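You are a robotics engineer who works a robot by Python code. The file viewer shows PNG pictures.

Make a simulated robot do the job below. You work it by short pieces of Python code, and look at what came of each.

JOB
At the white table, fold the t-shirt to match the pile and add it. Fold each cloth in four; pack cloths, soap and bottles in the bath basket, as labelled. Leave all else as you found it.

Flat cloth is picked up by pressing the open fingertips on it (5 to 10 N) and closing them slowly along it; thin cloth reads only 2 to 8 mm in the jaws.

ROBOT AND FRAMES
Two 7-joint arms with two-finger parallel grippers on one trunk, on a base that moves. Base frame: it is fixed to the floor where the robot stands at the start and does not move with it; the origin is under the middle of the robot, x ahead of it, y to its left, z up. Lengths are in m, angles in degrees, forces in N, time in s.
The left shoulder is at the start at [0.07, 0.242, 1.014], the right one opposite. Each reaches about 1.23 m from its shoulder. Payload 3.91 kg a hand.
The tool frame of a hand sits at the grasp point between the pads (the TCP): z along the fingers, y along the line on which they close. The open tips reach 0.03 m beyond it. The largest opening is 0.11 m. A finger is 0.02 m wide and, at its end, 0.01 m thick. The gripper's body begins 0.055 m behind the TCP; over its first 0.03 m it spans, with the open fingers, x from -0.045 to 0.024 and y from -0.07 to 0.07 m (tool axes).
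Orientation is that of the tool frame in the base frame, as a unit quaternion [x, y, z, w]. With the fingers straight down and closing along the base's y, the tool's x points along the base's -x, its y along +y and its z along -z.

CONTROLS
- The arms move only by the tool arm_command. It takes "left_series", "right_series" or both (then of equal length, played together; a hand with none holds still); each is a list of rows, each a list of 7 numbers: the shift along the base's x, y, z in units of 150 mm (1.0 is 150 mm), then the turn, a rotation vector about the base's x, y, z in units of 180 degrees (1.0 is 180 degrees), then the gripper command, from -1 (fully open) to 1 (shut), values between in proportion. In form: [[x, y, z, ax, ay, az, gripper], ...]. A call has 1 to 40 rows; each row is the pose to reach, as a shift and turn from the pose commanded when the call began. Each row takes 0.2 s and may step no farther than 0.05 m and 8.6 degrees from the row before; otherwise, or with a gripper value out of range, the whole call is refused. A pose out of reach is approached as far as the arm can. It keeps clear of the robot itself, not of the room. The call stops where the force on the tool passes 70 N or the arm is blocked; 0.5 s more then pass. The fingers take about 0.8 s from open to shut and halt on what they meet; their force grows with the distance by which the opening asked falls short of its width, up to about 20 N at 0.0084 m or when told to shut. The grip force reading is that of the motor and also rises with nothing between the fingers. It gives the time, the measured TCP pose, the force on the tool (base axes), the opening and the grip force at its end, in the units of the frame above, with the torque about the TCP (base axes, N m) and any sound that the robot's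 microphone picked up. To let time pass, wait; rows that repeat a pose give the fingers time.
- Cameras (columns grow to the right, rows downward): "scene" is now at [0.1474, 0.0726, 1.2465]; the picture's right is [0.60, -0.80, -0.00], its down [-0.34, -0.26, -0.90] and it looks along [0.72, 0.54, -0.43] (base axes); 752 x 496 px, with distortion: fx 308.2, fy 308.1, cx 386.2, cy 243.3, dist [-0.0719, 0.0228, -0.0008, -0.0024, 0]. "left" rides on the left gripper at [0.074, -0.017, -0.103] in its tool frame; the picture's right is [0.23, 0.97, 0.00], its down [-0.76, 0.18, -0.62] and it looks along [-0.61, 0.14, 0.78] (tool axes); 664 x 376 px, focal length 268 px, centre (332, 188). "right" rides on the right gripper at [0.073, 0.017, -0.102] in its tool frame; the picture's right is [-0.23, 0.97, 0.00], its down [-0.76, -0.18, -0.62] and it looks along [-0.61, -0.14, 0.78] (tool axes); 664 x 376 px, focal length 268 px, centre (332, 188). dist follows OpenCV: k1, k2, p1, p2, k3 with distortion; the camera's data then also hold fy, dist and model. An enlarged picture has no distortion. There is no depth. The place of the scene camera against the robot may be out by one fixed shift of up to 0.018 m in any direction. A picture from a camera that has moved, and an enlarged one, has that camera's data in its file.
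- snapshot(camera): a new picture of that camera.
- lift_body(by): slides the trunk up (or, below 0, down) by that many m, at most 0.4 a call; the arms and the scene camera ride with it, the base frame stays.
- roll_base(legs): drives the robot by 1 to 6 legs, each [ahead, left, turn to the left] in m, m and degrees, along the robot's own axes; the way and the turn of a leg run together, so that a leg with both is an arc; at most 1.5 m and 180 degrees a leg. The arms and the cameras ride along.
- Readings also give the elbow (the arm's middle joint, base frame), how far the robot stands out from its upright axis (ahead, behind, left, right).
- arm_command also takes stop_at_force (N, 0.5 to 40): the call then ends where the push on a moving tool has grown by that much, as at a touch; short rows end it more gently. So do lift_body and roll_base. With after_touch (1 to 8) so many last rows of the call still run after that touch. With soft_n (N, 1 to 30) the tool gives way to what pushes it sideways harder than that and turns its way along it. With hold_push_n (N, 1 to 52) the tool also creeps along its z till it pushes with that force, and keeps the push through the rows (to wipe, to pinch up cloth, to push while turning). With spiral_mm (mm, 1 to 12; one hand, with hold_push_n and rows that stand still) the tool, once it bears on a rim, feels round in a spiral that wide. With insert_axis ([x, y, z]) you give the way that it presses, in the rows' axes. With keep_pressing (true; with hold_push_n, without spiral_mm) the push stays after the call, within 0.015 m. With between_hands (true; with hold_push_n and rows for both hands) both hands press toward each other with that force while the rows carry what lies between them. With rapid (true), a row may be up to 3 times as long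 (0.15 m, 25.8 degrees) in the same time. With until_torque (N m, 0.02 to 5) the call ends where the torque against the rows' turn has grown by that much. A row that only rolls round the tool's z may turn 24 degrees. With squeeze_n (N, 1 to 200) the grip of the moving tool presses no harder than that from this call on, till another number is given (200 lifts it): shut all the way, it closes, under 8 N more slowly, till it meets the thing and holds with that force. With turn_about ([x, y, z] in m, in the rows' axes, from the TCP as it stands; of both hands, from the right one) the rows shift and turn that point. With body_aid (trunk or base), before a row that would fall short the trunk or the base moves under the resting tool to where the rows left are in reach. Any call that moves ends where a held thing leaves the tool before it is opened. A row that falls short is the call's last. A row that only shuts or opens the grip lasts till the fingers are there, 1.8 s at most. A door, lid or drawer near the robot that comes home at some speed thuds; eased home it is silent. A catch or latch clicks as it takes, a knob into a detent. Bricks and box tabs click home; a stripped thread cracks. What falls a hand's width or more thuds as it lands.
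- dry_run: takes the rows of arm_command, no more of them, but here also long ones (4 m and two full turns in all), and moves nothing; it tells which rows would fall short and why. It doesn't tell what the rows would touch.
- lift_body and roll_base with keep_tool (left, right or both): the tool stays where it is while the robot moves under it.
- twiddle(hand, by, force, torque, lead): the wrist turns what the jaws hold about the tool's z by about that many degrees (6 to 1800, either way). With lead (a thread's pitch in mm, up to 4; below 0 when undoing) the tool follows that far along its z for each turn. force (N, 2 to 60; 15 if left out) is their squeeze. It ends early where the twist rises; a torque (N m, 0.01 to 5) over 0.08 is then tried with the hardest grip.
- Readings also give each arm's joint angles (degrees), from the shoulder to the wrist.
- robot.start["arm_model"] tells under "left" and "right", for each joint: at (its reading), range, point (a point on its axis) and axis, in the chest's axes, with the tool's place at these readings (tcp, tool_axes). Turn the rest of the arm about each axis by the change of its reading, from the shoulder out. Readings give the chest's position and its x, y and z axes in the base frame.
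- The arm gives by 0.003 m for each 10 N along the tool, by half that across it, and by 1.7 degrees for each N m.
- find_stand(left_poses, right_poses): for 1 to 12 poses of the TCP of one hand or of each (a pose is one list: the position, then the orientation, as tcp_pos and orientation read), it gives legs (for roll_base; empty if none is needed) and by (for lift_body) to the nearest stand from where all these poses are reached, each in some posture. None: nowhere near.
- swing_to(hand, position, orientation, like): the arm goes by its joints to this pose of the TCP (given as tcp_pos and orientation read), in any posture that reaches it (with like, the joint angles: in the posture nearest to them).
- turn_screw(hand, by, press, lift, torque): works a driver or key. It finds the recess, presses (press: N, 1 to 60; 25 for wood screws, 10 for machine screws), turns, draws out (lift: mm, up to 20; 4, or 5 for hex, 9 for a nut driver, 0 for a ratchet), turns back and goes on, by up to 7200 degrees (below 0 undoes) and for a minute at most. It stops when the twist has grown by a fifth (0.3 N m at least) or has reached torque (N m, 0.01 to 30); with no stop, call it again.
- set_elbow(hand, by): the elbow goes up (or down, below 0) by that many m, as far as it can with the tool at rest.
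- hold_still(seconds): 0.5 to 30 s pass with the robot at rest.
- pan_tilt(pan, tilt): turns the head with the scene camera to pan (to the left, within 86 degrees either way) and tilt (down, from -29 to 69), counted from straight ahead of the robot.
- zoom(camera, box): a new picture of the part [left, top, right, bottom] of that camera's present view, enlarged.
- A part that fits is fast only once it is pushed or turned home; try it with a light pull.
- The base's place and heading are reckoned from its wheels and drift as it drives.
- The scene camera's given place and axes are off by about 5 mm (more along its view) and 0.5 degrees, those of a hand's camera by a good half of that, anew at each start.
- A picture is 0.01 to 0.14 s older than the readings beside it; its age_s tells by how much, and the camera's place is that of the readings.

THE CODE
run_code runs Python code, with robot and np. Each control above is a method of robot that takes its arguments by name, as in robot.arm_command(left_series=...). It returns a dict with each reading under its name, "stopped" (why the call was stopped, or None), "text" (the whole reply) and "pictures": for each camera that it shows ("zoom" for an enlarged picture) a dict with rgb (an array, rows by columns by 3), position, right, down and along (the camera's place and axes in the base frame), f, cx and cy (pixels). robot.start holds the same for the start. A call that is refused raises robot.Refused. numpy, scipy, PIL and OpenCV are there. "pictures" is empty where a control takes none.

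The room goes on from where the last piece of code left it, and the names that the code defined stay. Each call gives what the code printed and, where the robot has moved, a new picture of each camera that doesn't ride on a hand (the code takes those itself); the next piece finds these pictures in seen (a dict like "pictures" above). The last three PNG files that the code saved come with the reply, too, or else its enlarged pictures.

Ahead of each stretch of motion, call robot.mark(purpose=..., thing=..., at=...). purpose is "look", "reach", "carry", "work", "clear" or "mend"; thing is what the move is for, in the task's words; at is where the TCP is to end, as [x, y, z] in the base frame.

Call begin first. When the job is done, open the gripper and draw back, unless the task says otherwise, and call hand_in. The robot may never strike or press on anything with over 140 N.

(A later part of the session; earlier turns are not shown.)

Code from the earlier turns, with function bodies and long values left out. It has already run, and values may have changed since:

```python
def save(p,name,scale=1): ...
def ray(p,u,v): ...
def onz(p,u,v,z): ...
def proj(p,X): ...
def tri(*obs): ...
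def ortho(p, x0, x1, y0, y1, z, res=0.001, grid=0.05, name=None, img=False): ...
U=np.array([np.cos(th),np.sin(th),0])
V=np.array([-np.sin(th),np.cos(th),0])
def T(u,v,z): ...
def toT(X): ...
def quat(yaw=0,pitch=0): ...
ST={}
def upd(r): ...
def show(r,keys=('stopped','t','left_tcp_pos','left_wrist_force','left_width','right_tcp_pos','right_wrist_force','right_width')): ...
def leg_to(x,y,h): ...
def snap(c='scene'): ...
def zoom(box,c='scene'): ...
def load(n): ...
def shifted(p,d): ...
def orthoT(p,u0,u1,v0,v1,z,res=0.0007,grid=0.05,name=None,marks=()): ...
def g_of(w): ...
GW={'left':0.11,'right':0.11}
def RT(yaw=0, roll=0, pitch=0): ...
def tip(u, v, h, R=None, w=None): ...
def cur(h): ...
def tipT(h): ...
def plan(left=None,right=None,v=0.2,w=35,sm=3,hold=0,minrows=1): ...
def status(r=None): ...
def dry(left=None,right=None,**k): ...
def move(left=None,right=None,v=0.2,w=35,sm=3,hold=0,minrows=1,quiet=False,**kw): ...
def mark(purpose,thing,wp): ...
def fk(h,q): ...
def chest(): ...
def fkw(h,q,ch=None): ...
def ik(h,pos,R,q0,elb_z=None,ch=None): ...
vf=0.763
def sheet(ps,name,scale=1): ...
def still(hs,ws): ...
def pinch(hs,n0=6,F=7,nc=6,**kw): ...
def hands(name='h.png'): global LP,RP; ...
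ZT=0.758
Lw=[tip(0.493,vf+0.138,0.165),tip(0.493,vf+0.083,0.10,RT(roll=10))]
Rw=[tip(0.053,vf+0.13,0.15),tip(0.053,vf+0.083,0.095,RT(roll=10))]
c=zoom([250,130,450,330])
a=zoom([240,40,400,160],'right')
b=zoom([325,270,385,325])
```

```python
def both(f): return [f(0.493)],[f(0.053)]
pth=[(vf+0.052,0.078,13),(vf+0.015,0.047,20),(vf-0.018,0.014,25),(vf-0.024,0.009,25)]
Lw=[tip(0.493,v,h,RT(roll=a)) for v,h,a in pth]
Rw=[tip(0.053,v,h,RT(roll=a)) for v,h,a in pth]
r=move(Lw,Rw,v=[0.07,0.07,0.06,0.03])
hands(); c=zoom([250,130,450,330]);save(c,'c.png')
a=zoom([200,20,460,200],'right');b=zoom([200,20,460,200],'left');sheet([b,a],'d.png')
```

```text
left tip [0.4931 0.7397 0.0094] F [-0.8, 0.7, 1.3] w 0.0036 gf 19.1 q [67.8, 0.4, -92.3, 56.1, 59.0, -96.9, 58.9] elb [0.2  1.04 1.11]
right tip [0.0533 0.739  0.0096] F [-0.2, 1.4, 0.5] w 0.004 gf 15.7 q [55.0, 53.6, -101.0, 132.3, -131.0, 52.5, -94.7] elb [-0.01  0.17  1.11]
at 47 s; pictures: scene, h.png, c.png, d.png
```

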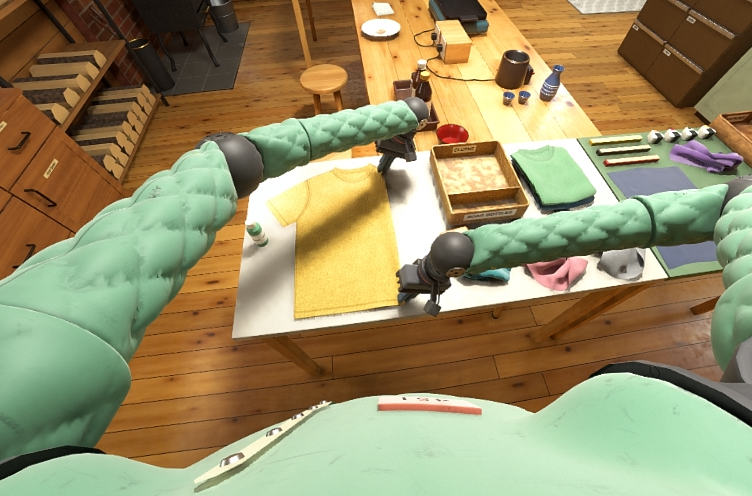

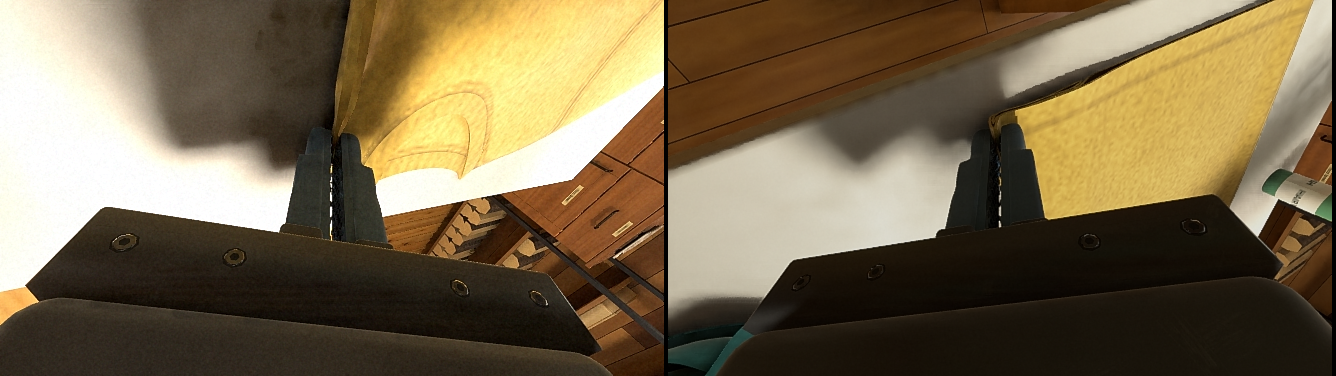

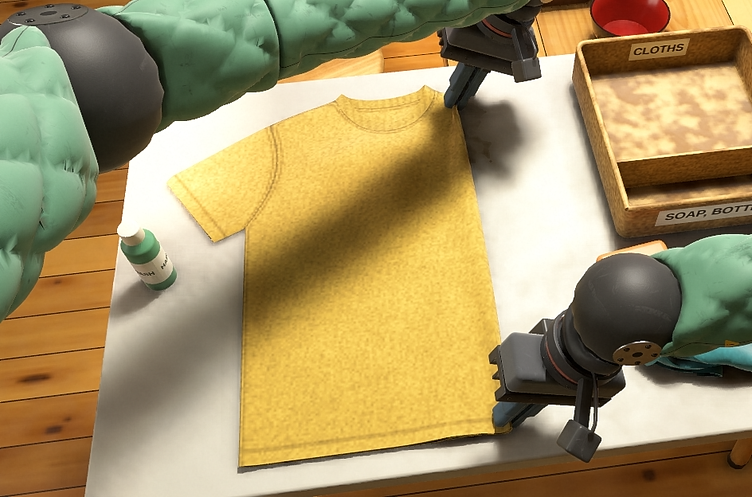

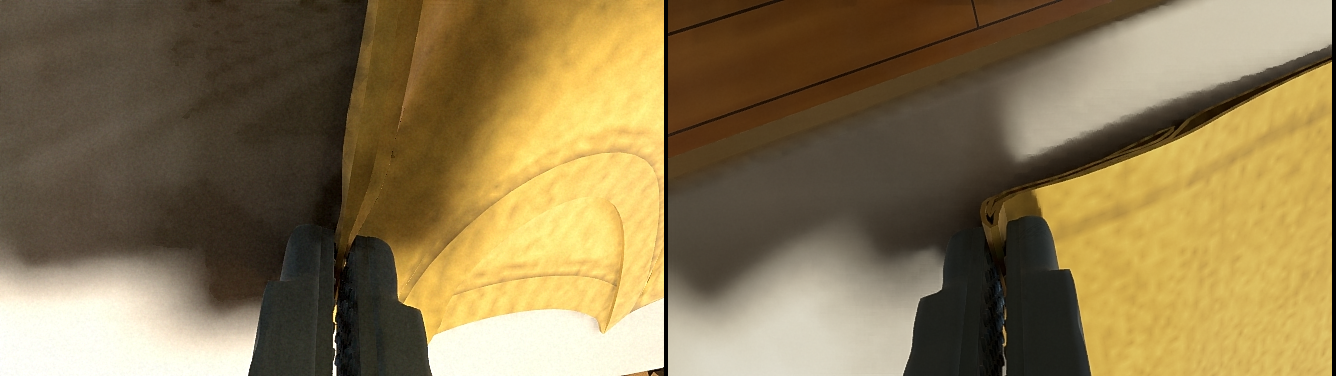

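```python
orthoT(c,-0.02,0.6,0.62,1.18,0.762,name='a.png');
```

```text
at 47 s; pictures: a.png
```

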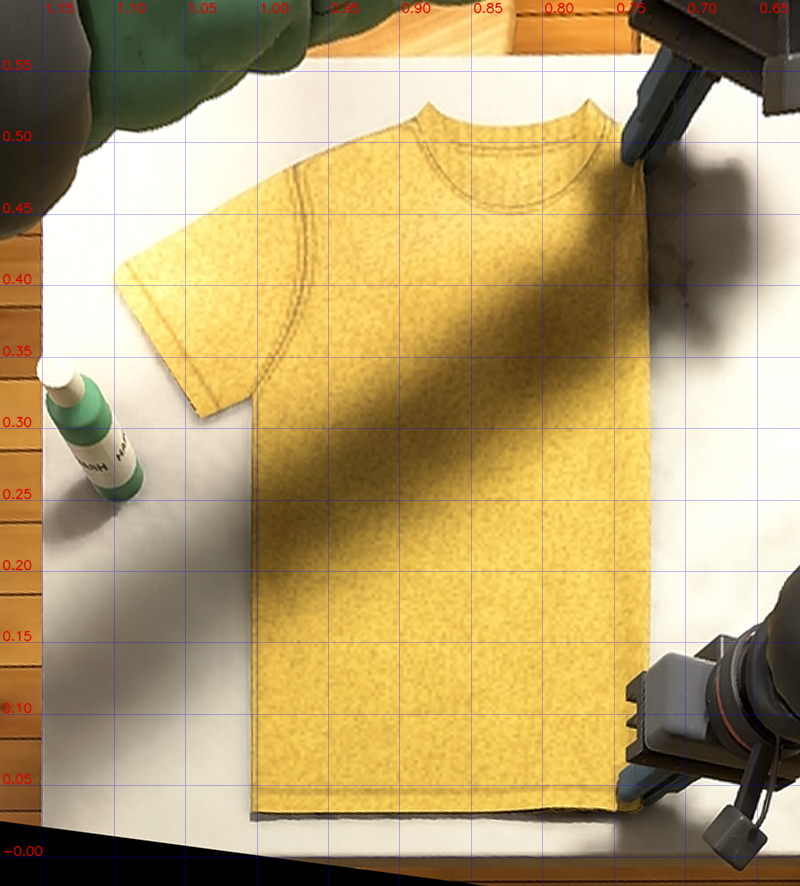

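```python
def move(left=None,right=None,v=0.2,w=35,sm=3,hold=0,minrows=1,quiet=False,pre=None,**kw):
    if pre is not None:
        for h,x in (('left',left),('right',right)):
            if x: GW[h]=pre[h] if isinstance(pre,dict) else pre
    g0=dict(GW)
    s,gw=plan(left,right,v,w,sm,hold,minrows)
    if pre is not None:
        s={k:[[0,0,0,0,0,0,g_of(g0[k.split('_')[0]])]]+x for k,x in s.items()}
    n=len(next(iter(s.values()))); assert n<=40,n
    r=upd(robot.arm_command(**s,**kw)); GW.update(gw)
    if not quiet or r.get('stopped'): status(r)
    return r
v2=0.919
def pth2(u): return [tip(u,0.728,0.04,RT(roll=22),w=0.025),tip(u,0.80,0.06,RT(roll=8),w=0.045),tip(u,v2,0.04,w=0.045),tip(u,v2,0.012)]
mark('reach','t-shirt',tip(0.488,v2,0.004))
r=move(pth2(0.488),pth2(0.056),v=[0.08,0.15,0.15,0.08],pre=0.016)
hands(); c=zoom([250,130,450,330]);orthoT(c,-0.02,0.6,0.62,1.18,0.762,name='a.png');
```

```text
left tip [0.4875 0.9184 0.0116] F [0.3, -0.3, 0.2] w 0.0436 gf 0.1 q [63.0, 26.4, -81.7, 78.0, 66.7, -81.0, 51.1] elb [0.14 1.28 1.09]
right tip [0.0561 0.9183 0.0113] F [-0.2, 0.7, -0.3] w 0.0457 gf 0.0 q [60.0, 20.6, -102.3, 121.2, -126.7, 86.6, -74.7] elb [0.15 0.43 1.05]
at 51 s; pictures: scene, h.png, a.png
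```

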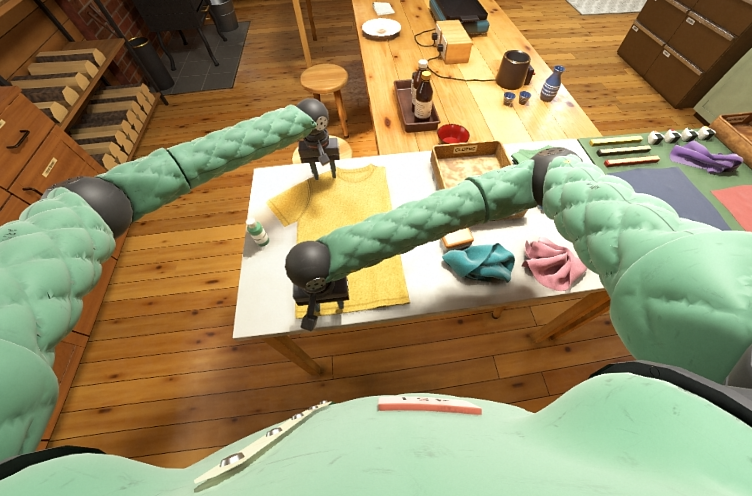

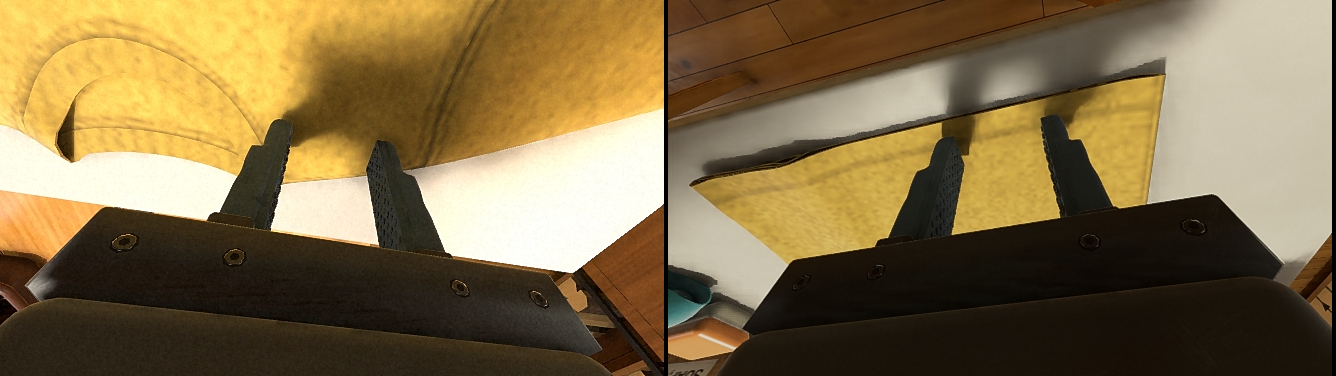

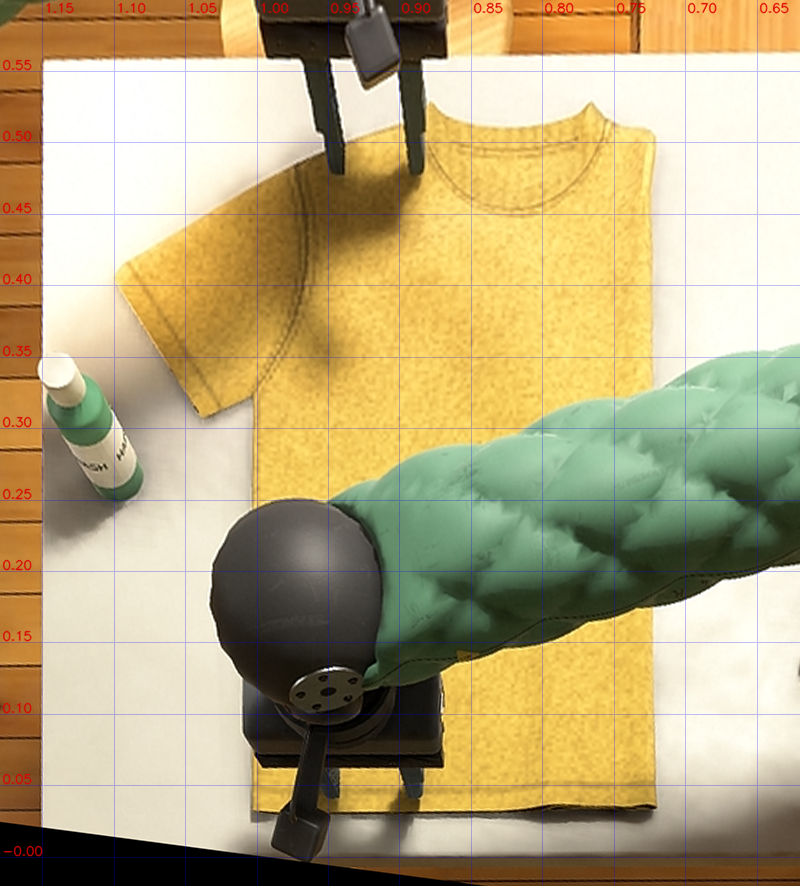

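```python
def pinch(hs,n0=4,F=6.5,nc=9,shift=None,nh=2,**kw):
    s={}
    for h in hs:
        sh=np.zeros(3) if shift is None else np.array(shift[h] if isinstance(shift,dict) else shift)
        rows=[[0,0,0,0,0,0,g_of(GW[h])]]*n0
        for k in range(1,nc+1): rows.append([float(x) for x in sh*k/nc/0.15]+[0,0,0,g_of(GW[h]*(1-k/nc))])
        rows+= [rows[-1]]*nh
        s[h+'_series']=rows
    r=upd(robot.arm_command(**s,hold_push_n=F,**kw))
    for h in hs: GW[h]=0
    status(r); return r
mark('work','t-shirt',tip(0.488,v2-0.018,0.004))
r=pinch(['left','right'],n0=5,shift=-0.018*V); print(r['t'])
hands(); c=zoom([250,130,450,330]);orthoT(c,-0.02,0.6,0.62,1.18,0.762,name='a.png');
```

```text
left tip [0.4877 0.9009 0.004 ] F [-0.7, 1.7, 6.5] w 0.0058 gf 2.8 q [62.5, 24.6, -81.6, 76.5, 66.1, -80.9, 51.4] elb [0.15 1.26 1.08]
right tip [0.0556 0.9013 0.0044] F [0.1, 2.1, 7.3] w 0.004 gf 20.3 q [59.9, 22.4, -103.0, 121.9, -127.7, 85.7, -75.1] elb [0.14 0.41 1.05]
54.3
at 54 s; pictures: scene, h.png, a.png
```

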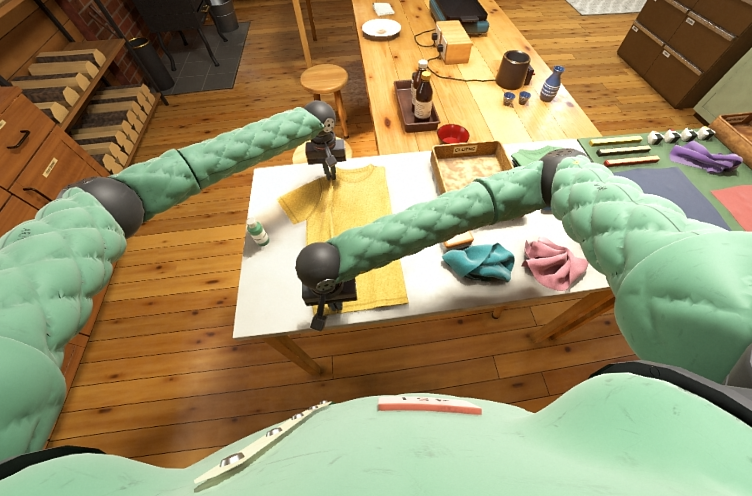

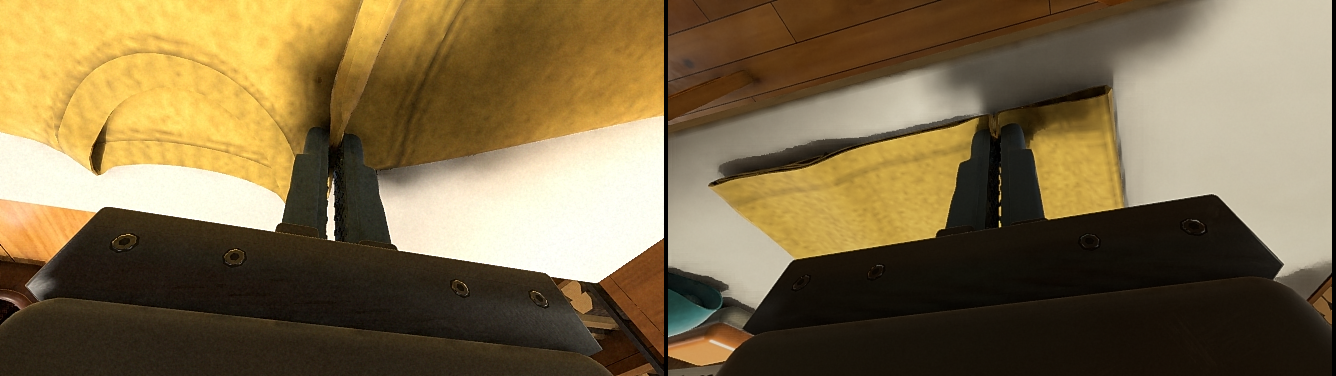

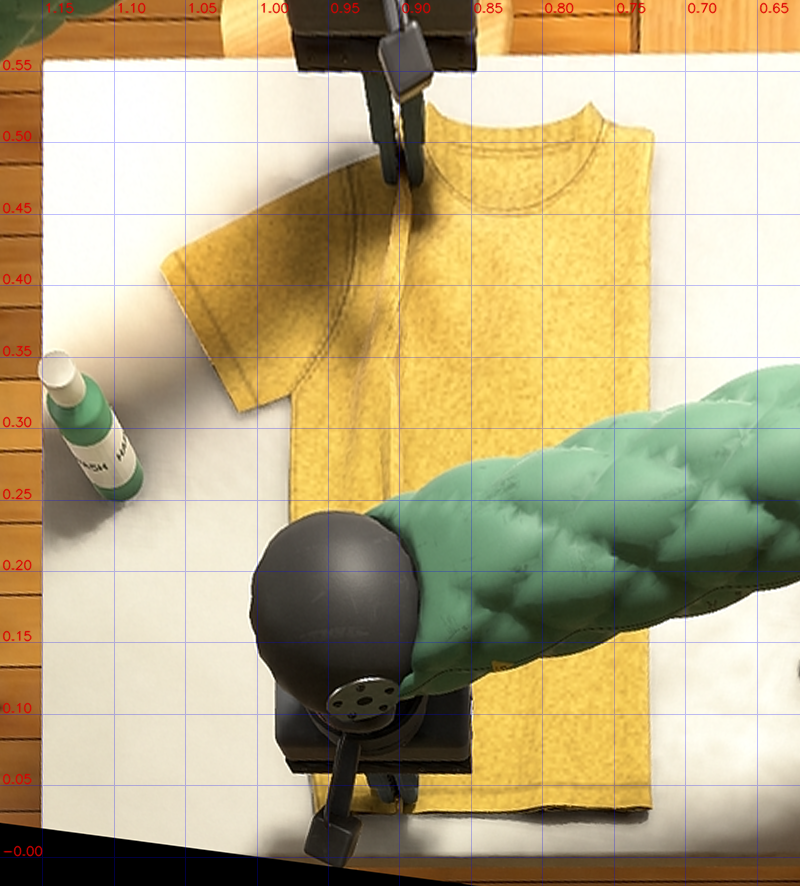

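```python
Lw=[tip(0.490,0.899,0.018),tip(0.491,0.752,0.165),tip(0.491,0.742,0.186)]
Rw=[tip(0.054,0.899,0.018),tip(0.053,0.762,0.152),tip(0.053,0.752,0.170)]
mark('work','t-shirt',Lw[-1])
r=move(Lw,Rw,v=[0.025,0.12,0.08])
hands(); c=zoom([280,100,480,330]);save(c,'c.png')
```

```text
left tip [0.4907 0.7424 0.1822] F [-1.0, 0.0, -0.3] w 0.0054 gf 2.1 q [71.5, 13.7, -77.6, 77.6, 70.5, -92.8, 61.1] elb [0.21 1.16 1.15]
right tip [0.0535 0.7517 0.1665] F [0.6, 0.4, -0.4] w 0.0036 gf 19.8 q [70.5, 41.3, -96.0, 141.3, -114.0, 89.8, -79.1] elb [0.11 0.26 1.17]
at 59 s; pictures: scene, h.png, c.png
```

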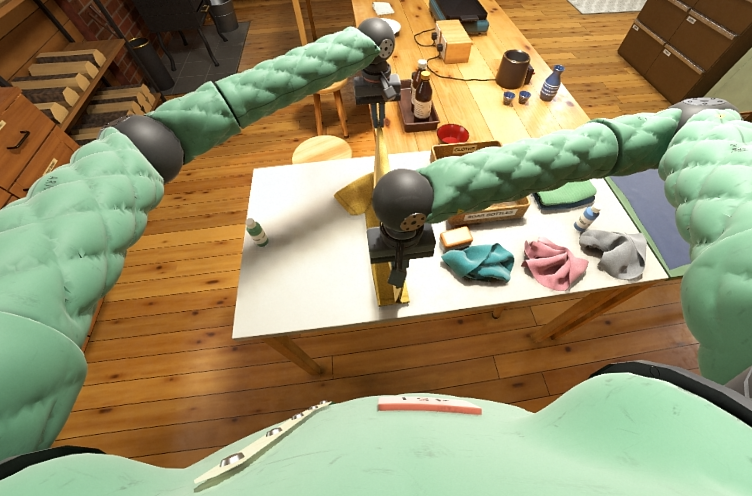

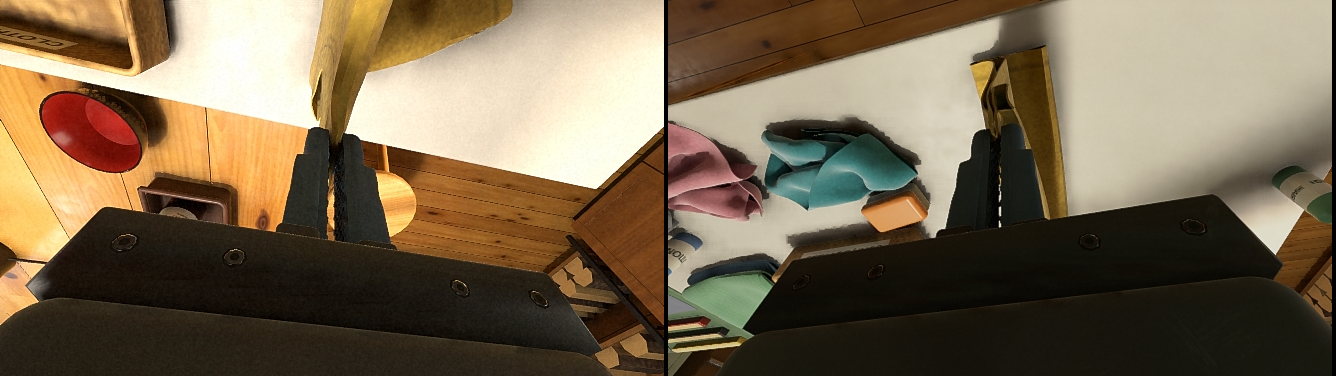

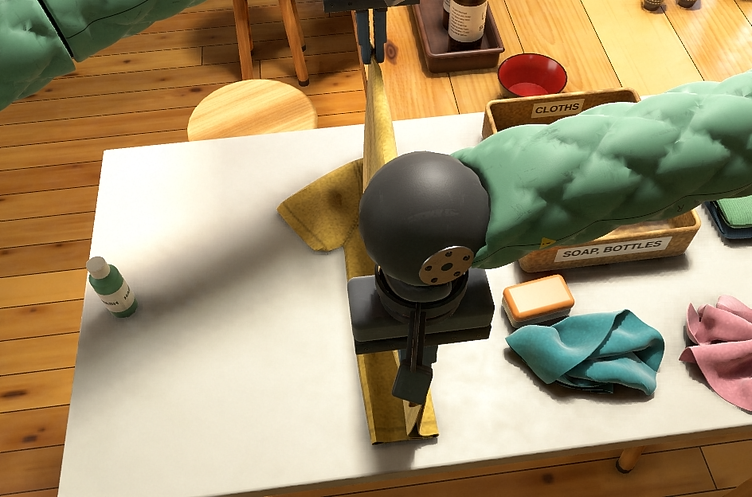

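```python
print(toT(onz(c,279,208,0.762)),toT(onz(c,372,443,0.762)),toT(onz(c,438,436,0.762)))
pth=[(0.768,0.162,0.158,-2),(0.843,0.076,0.074,-13),(0.878,0.043,0.042,-20),(0.906,0.015,0.015,-25),(0.912,0.009,0.009,-25)]
Lw=[tip(0.491,v,h,RT(roll=a)) for v,h,h2,a in pth]
Rw=[tip(0.053,v,h2,RT(roll=a)) for v,h,h2,a in pth]
mark('work','t-shirt',Lw[-1])
r=move(Lw,Rw,v=[0.07,0.08,0.07,0.06,0.03])
hands(); c=zoom([250,130,450,330]);orthoT(c,-0.02,0.6,0.62,1.18,0.764,name='a.png');
a=zoom([200,20,460,200],'right');b=zoom([200,20,460,200],'left');sheet([b,a],'d.png')
```

```text
[0.4060455 0.8881132 0.762    ] [0.03779662 0.79704288 0.762     ] [0.03612757 0.71975913 0.762     ]
left tip [0.4914 0.9111 0.0096] F [-1.1, 0.2, 0.7] w 0.0058 gf 2.6 q [54.4, 30.3, -69.2, 77.7, 79.2, -68.2, 37.8] elb [0.1  1.31 1.04]
right tip [0.0522 0.9132 0.0097] F [1.0, -0.7, 2.8] w 0.004 gf 19.6 q [69.2, 7.5, -112.6, 112.4, -110.6, 99.7, -66.9] elb [0.2  0.55 1.11]
at 65 s; pictures: scene, h.png, a.png, d.png
```

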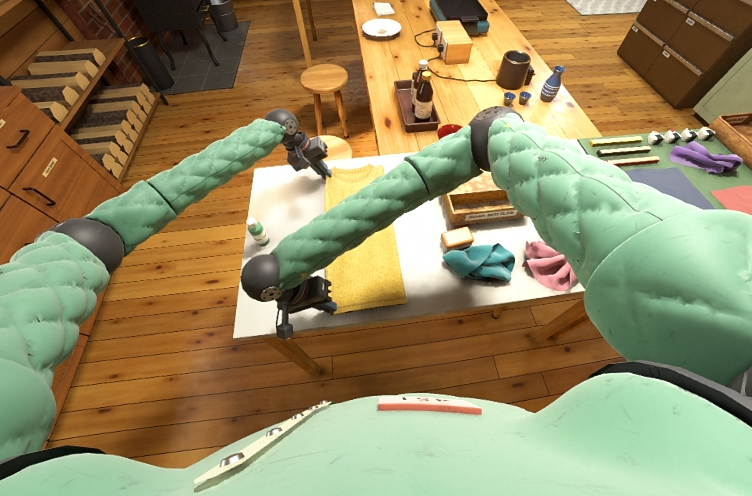

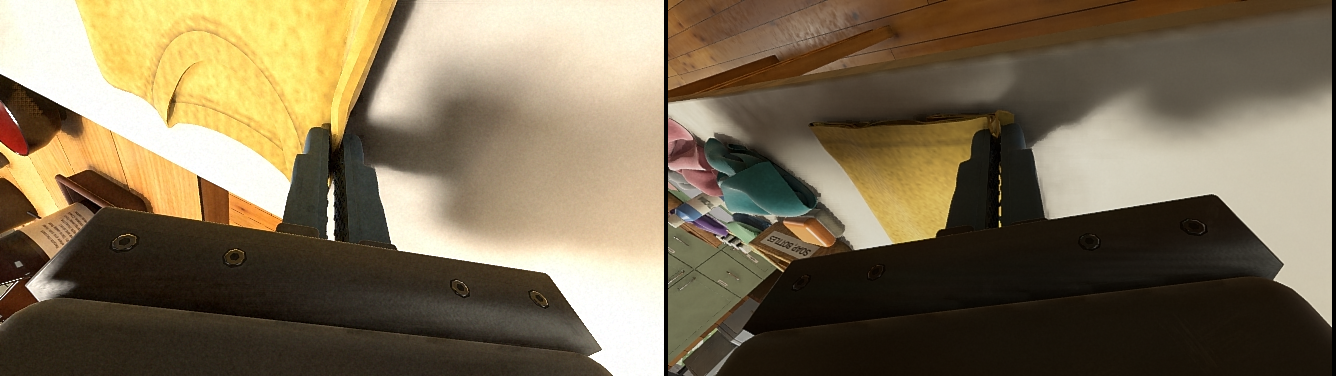

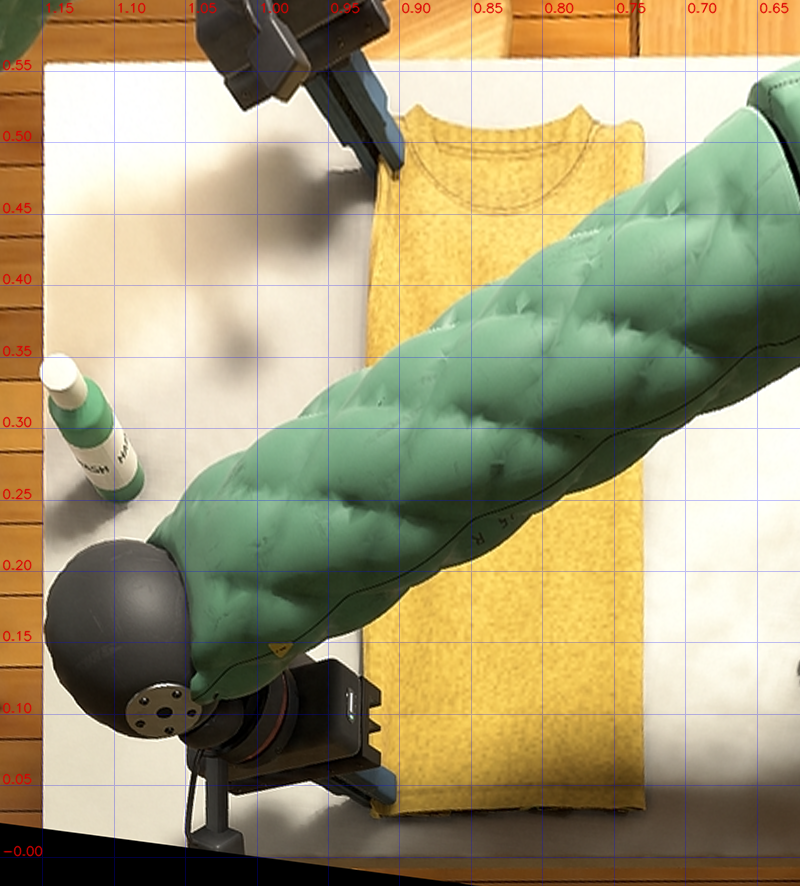

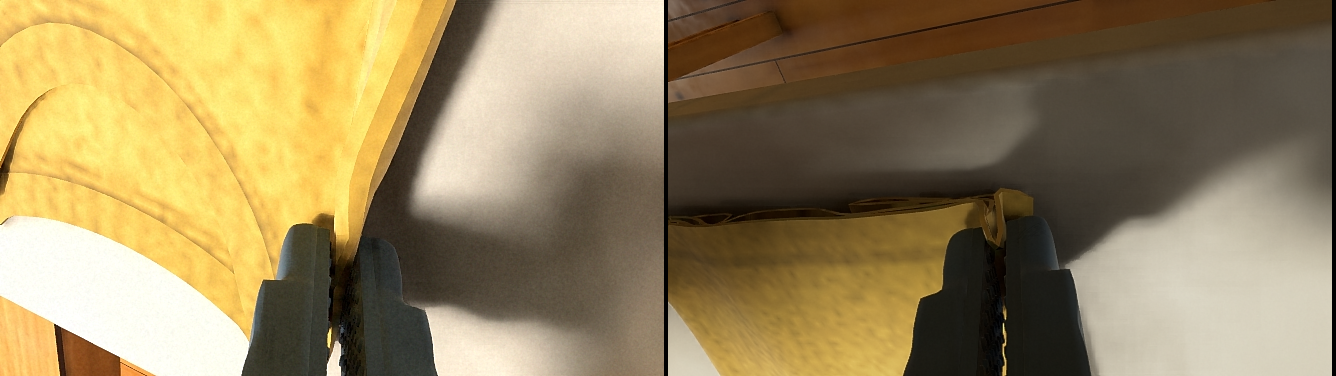

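```python
um=0.27
Lw=[tip(0.491,0.924,0.04,RT(roll=-22),w=0.025),tip(0.38,0.93,0.075,RT(yaw=-55,roll=-5),w=0.05),tip(um+0.01,0.90,0.045,RT(yaw=-90),w=0.05),tip(um,0.895,0.018,RT(yaw=-90))]
Rw=[tip(0.053,0.924,0.04,RT(roll=-22),w=0.025),tip(0.16,0.79,0.075,RT(yaw=55,roll=-5),w=0.05),tip(um-0.01,0.755,0.045,RT(yaw=90),w=0.05),tip(um,0.758,0.018,RT(yaw=90))]
dry(Lw,Rw,v=[0.08,0.15,0.15,0.08],w=38)
dry(Lw+[tip(0.49,0.895,0.26,RT(yaw=-90)),tip(0.3,0.895,0.32,RT(yaw=-90))],Rw+[tip(0.49,0.758,0.26,RT(yaw=90)),tip(0.3,0.758,0.32,RT(yaw=90))])
```

```text
19 rows: right hand would fall short: row 16, 17, 18, 19 (row 16: joint 3, 7 at its end (1 is at the shoulder); short by 0.012 m and 3.0 degrees; another posture of the arm reaches the last pose; with body_aid the robot looks for a place from which the rows are in reach)
31 rows: right hand would fall short: row 16, 17, 18, 19, 20, 21, 22, 23, 24, 25, 26, 27, 28, 29, 30, 31 (row 16: joint 3, 7 at its end (1 is at the shoulder); short by 0.022 m and 4.0 degrees; another posture of the arm reaches the last pose; with body_aid the robot looks for a place from which the rows are in reach)
at 65 s; pictures: scene
```

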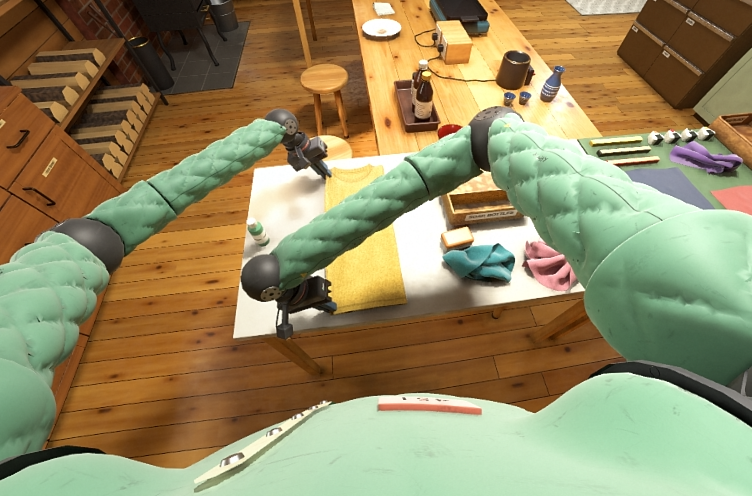

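```python
q0=np.array(ST['right_joint angles'])
for wp in [tip(um,0.758,0.0,RT(yaw=0)),tip(um,0.758,0.0,RT(yaw=70)),tip(0.49,0.758,0.26,RT(yaw=70)),tip(um,0.758,0.0,RT(yaw=-90))]:
    print(toT(wp[0]).round(2))
    for ez in (0.95,1.0,1.1,1.2,1.3):
        print('  ',ez,ik('right',wp[0],wp[1],q0,ez))
```

```text
[0.27 0.76 0.79]
   0.95 (array([  39.,   32.,  -64.,  107., -132.,   96., -117.]), 0.0, 0.0, array([0.02, 0.33, 0.95]))
   1.0 (array([  47.,   35.,  -74.,  107., -126.,   90., -112.]), 0.0, 0.0, array([0.05, 0.31, 1.  ]))
   1.1 (array([  63.,   36.,  -94.,  107., -118.,   78., -105.]), 0.0, 0.0, array([0.12, 0.3 , 1.1 ]))
   1.2 (array([  78.,   33., -114.,  107., -110.,   65.,  -99.]), 0.0, 0.0, array([0.17, 0.32, 1.2 ]))
   1.3 (array([  92.,   25., -132.,  107., -103.,   51.,  -94.]), 0.0, 0.0, array([0.21, 0.38, 1.3 ]))
[0.27 0.76 0.79]
   0.95 (array([  68.,   35., -101.,  107., -115.,   74., -172.]), 0.001, 0.3, array([0.13, 0.3 , 1.13]))
   1.0 (array([  68.,   35., -101.,  107., -115.,   74., -172.]), 0.001, 0.2, array([0.14, 0.3 , 1.13]))
   1.1 (array([  69.,   35., -102.,  107., -115.,   73., -172.]), 0.0, 0.1, array([0.14, 0.3 , 1.14]))
   1.2 (array([  78.,   33., -114.,  107., -110.,   65., -169.]), 0.0, 0.0, array([0.17, 0.32, 1.2 ]))
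   1.3 (array([  92.,   25., -132.,  107., -103.,   51., -164.]), 0.0, 0.0, array([0.21, 0.38, 1.3 ]))
[0.49 0.76 1.05]
   0.95 (array([  99.,   28., -111.,   95.,  -92.,   72., -172.]), 0.035, 13.1, array([0.2 , 0.36, 1.37]))
   1.0 (array([  99.,   28., -111.,   95.,  -91.,   72., -172.]), 0.035, 13.1, array([0.2 , 0.36, 1.38]))
   1.1 (array([ 100.,   28., -112.,   95.,  -91.,   71., -172.]), 0.035, 13.1, array([0.2 , 0.36, 1.38]))
   1.2 (array([ 100.,   28., -113.,   95.,  -91.,   71., -172.]), 0.035, 13.1, array([0.2 , 0.37, 1.38]))
   1.3 (array([ 101.,   27., -113.,   95.,  -90.,   70., -172.]), 0.035, 13.1, array([0.2 , 0.37, 1.39]))
[0.27 0.76 0.79]
   0.95 (array([  39.,   32.,  -64.,  107., -132.,   96.,  -27.]), 0.0, 0.0, array([0.02, 0.33, 0.95]))
   1.0 (array([  47.,   35.,  -74.,  107., -126.,   90.,  -22.]), 0.0, 0.0, array([0.05, 0.31, 1.  ]))
   1.1 (array([  63.,   36.,  -94.,  107., -118.,   78.,  -15.]), 0.0, 0.0, array([0.12, 0.3 , 1.1 ]))
   1.2 (array([  78.,   33., -114.,  107., -110.,   65.,   -9.]), 0.0, 0.0, array([0.17, 0.32, 1.2 ]))
   1.3 (array([  92.,   25., -132.,  107., -103.,   51.,   -4.]), 0.0, 0.0, array([0.21, 0.38, 1.3 ]))
at 65 s; pictures: none, as the robot has not moved
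```

```python
for vl,vr,ro in [(0.903,0.750,8),(0.90,0.753,8),(0.903,0.750,0),(0.906,0.747,5)]:
    RR=RT(yaw=-90,roll=ro);RL=RT(yaw=-90,roll=-ro/2)
    Lw=[tip(0.491,0.924,0.04,RT(roll=-22),w=0.025),tip(0.38,0.935,0.075,RT(yaw=-55,roll=-8),w=0.05),tip(um+0.01,vl+0.008,0.045,RL,w=0.05),tip(um,vl,0.018,RL)]
    Rw=[tip(0.053,0.924,0.04,RT(roll=-22),w=0.025),tip(0.16,0.77,0.075,RT(yaw=-55,roll=0),w=0.05),tip(um-0.01,vr-0.008,0.045,RR,w=0.05),tip(um,vr,0.018,RR)]
    print(vl,vr,ro)
    dry(Lw+[tip(0.49,vl,0.26,RL),tip(0.3,vl,0.32,RL)],Rw+[tip(0.49,vr,0.26,RR),tip(0.3,vr,0.32,RR)])
```

```text
0.903 0.75 8
31 rows: every row is in reach
0.9 0.753 8
31 rows: every row is in reach
0.903 0.75 0
31 rows: every row is in reach
0.906 0.747 5
31 rows: every row is in reach
at 65 s; pictures: scene
```

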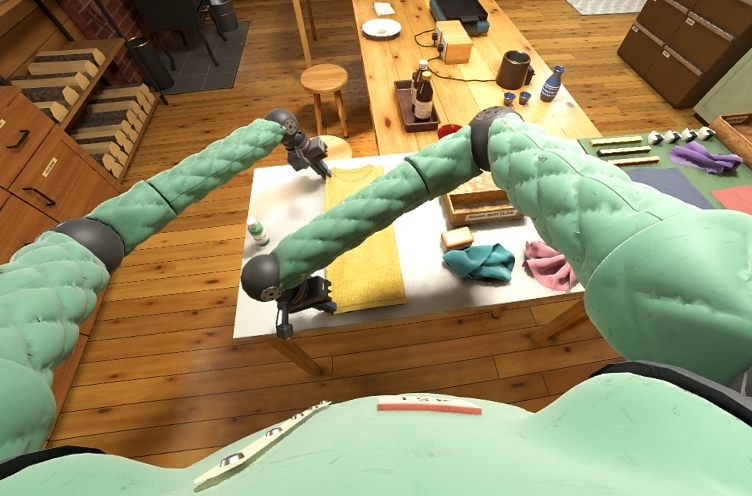

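```python
vl,vr=0.903,0.750
RR=RT(yaw=-90,roll=6);RL=RT(yaw=-90,roll=-3)
Lw=[tip(0.491,0.924,0.04,RT(roll=-22),w=0.025),tip(0.38,0.94,0.075,RT(yaw=-55,roll=-8),w=0.05),tip(um+0.01,vl+0.008,0.045,RL,w=0.05),tip(um,vl,0.018,RL)]
Rw=[tip(0.053,0.924,0.04,RT(roll=-22),w=0.025),tip(0.15,0.76,0.075,RT(yaw=-55,roll=0),w=0.05),tip(um-0.01,vr-0.010,0.045,RR,w=0.05),tip(um,vr,0.018,RR)]
mark('reach','t-shirt',tip(um,vl,0.008))
r=move(Lw,Rw,v=[0.08,0.15,0.15,0.08],w=38,pre=0.016)
hands(); c=zoom([250,130,450,330]);orthoT(c,-0.02,0.6,0.62,1.18,0.766,name='a.png');
```

```text
left tip [0.2698 0.9035 0.0179] F [-0.3, 0.3, 0.0] w 0.0504 gf 0.1 q [60.3, 38.1, -88.9, 109.4, 62.7, -78.8, -17.2] elb [0.08 1.38 1.09]
right tip [0.2702 0.7491 0.0178] F [-0.8, 2.2, 0.8] w 0.0486 gf 0.0 q [61.2, 40.0, -90.3, 110.2, -116.1, 74.2, -17.2] elb [0.09 0.27 1.1 ]
at 70 s; pictures: scene, h.png, a.png
```

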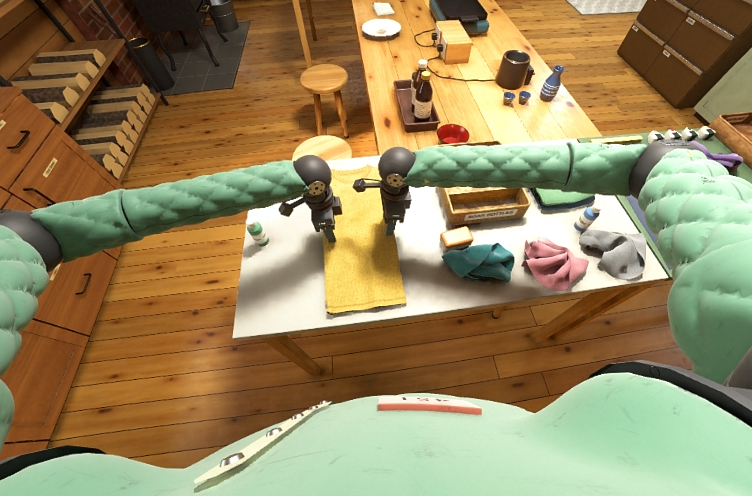

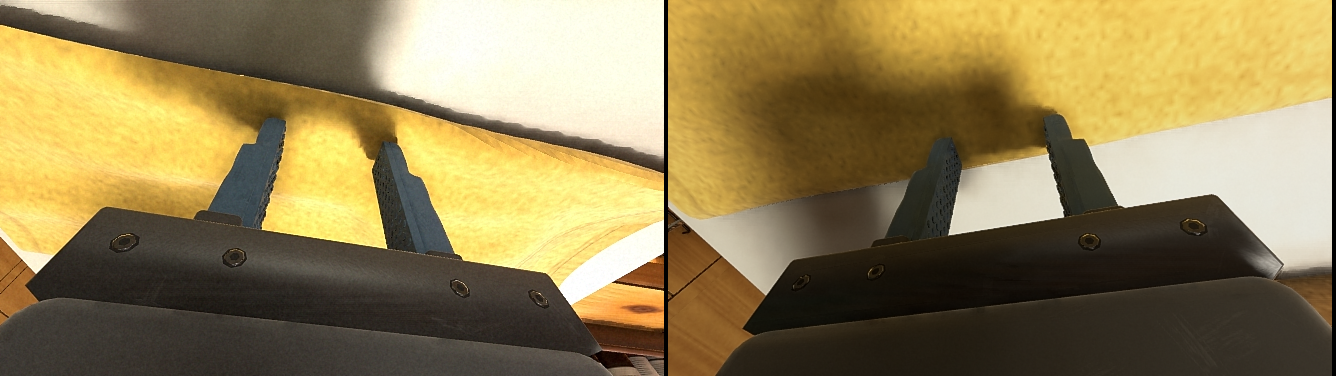

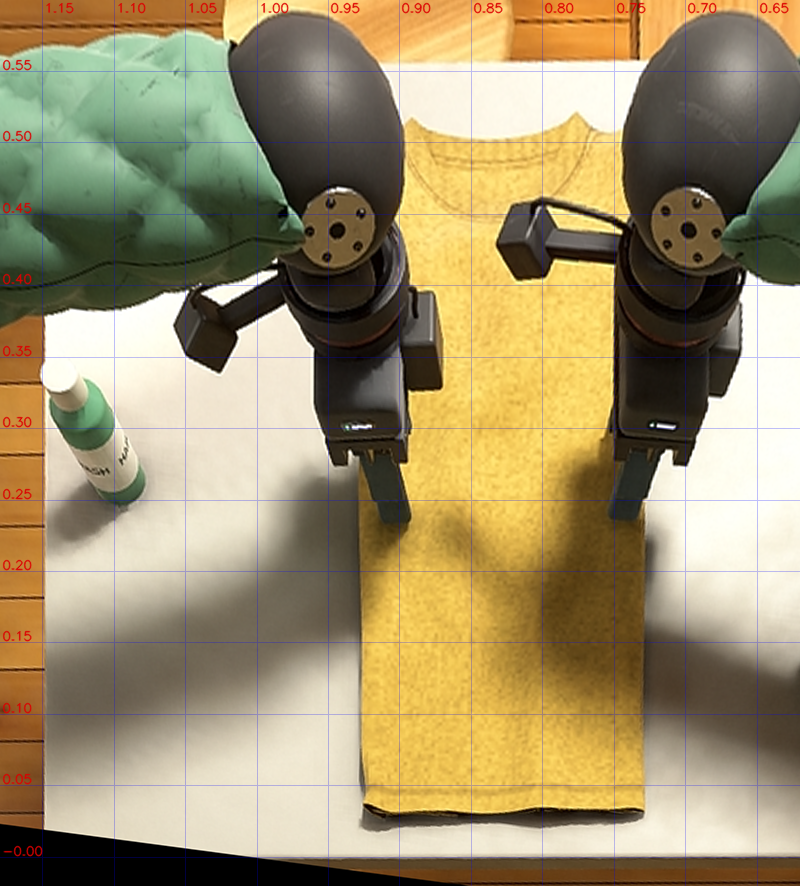

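```python
mark('work','t-shirt',tip(um,vl,0.008))
r=pinch(['left','right'],n0=5,F=8,nc=10,shift=0.004*U,nh=3); print(r['t'])
hands(); a=zoom([200,20,460,200],'right');b=zoom([200,20,460,200],'left');sheet([b,a],'d.png')
```

```text
left tip [0.2734 0.9021 0.006 ] F [-1.4, 0.6, 7.8] w 0.0079 gf 7.0 q [59.6, 37.5, -89.1, 108.0, 62.0, -78.1, -17.9] elb [0.08 1.37 1.08]
right tip [0.2742 0.7507 0.0066] F [-0.6, 1.2, 8.6] w 0.0086 gf 10.7 q [60.6, 39.3, -90.5, 108.7, -116.6, 73.6, -17.9] elb [0.09 0.27 1.1 ]
79.8
at 80 s; pictures: scene, h.png, d.png
```

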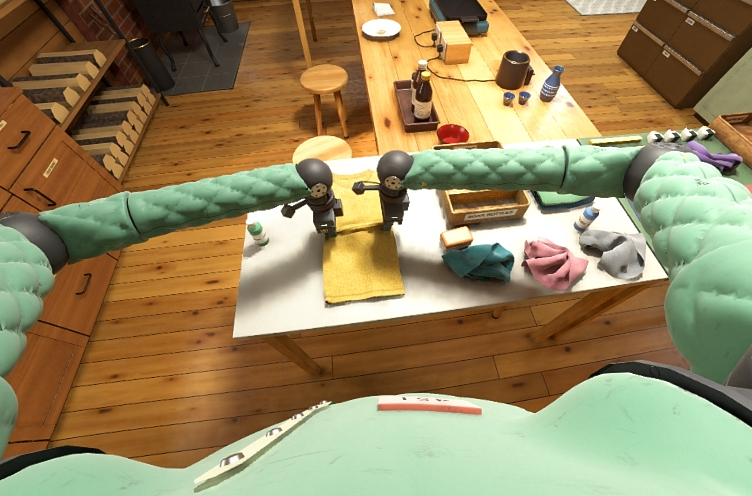

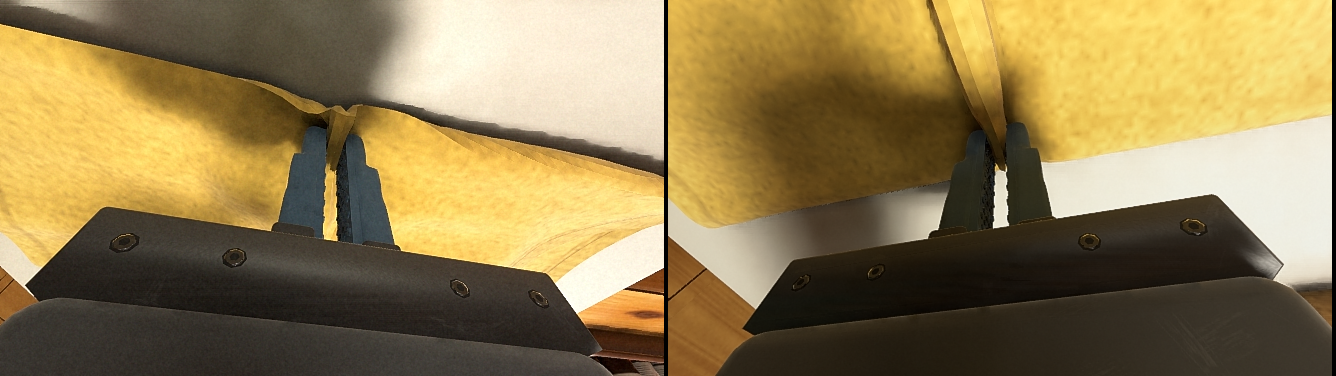

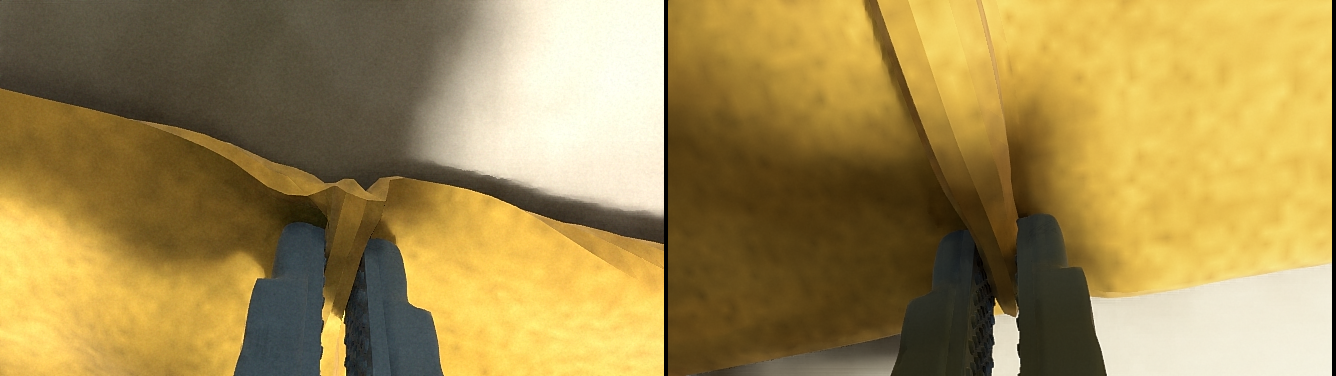

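```python
Lw=[tip(0.276,vl+0.001,0.02,RL),tip(0.44,vl+0.002,0.23,RL),tip(0.45,vl+0.002,0.34,RL)]
Rw=[tip(0.276,vr-0.001,0.02,RR),tip(0.44,vr-0.002,0.23,RR),tip(0.45,vr-0.002,0.34,RR)]
mark('carry','t-shirt',tip(0.28,0.27,0.045))
r=move(Lw,Rw,v=[0.03,0.12,0.12])
hands(); c=zoom([290,50,440,230]);save(c,'c.png')
```

```text
left tip [0.4509 0.905  0.336 ] F [0.1, -0.3, -0.5] w 0.0076 gf 6.5 q [80.9, 32.5, -76.2, 95.5, 84.1, -96.6, -28.6] elb [0.17 1.33 1.25]
right tip [0.4507 0.7471 0.3366] F [-0.3, 2.7, 0.4] w 0.0086 gf 10.7 q [82.0, 34.7, -77.8, 96.5, -93.4, 92.5, -28.7] elb [0.16 0.31 1.25]
at 85 s; pictures: scene, h.png, c.png
```

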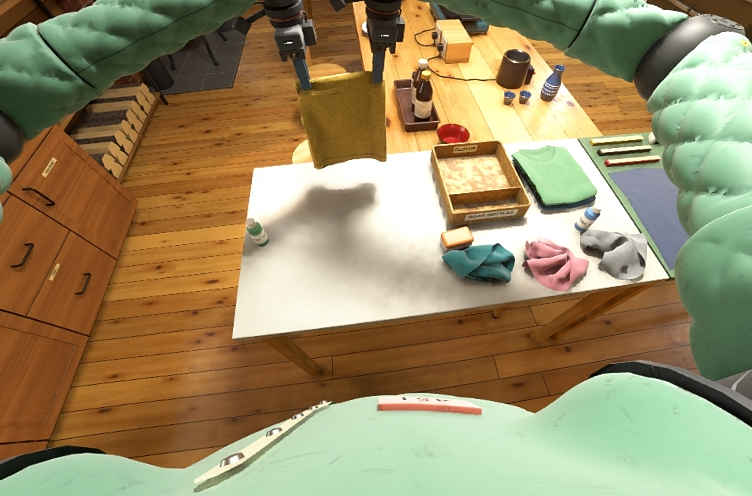

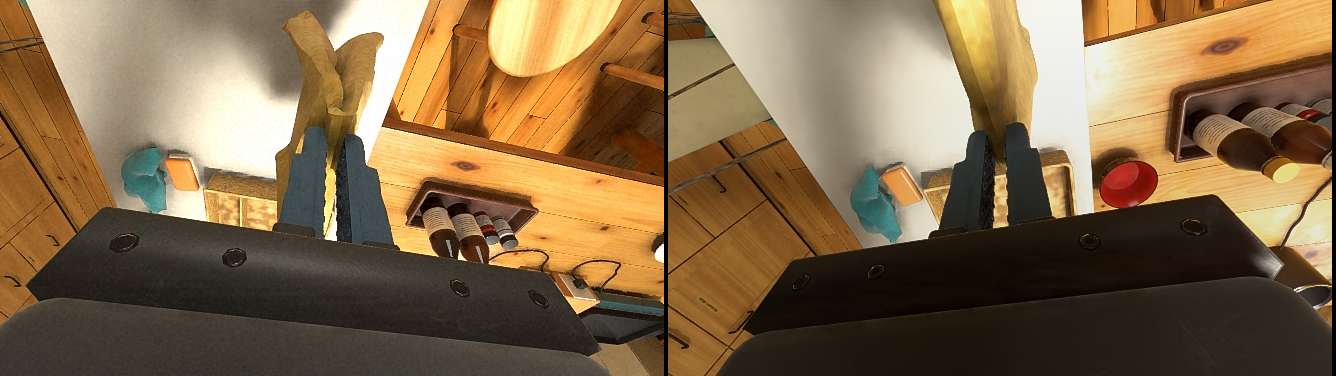

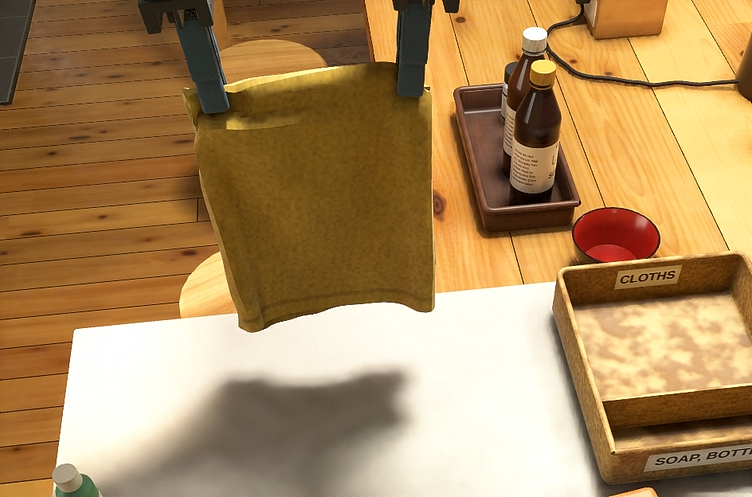

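```python
g=T(-0.3726,0.42,0);lg=leg_to(g[0],g[1],11.0);print(lg)
r=upd(robot.roll_base(legs=[lg]));status(r);print(ST['robot x, y, heading'],toT(list(ST['robot x, y, heading'][:2])+[0]))
S3=snap();orthoT(S3,-0.05,0.62,-0.05,1.2,ZT,res=0.001,name='a.png');hands()
```

```text
[-0.0007409372964874954, -0.40070952833853163, -0.1999999999999993]
left tip [0.4532 0.501  0.3362] F [-0.1, -0.4, -0.5] w 0.0076 gf 6.4 q [80.9, 32.5, -76.2, 95.5, 84.1, -96.6, -28.6] elb [0.17 0.93 1.25]
right tip [0.4524 0.3432 0.3365] F [-0.4, 2.2, 0.3] w 0.0086 gf 10.5 q [82.0, 34.6, -77.9, 96.5, -93.4, 92.7, -28.6] elb [ 0.17 -0.09  1.26]
[0.1146, 0.5763, 11.1] [-0.36608235  0.42113296  0.        ]
at 89 s; pictures: scene, a.png, h.png
```

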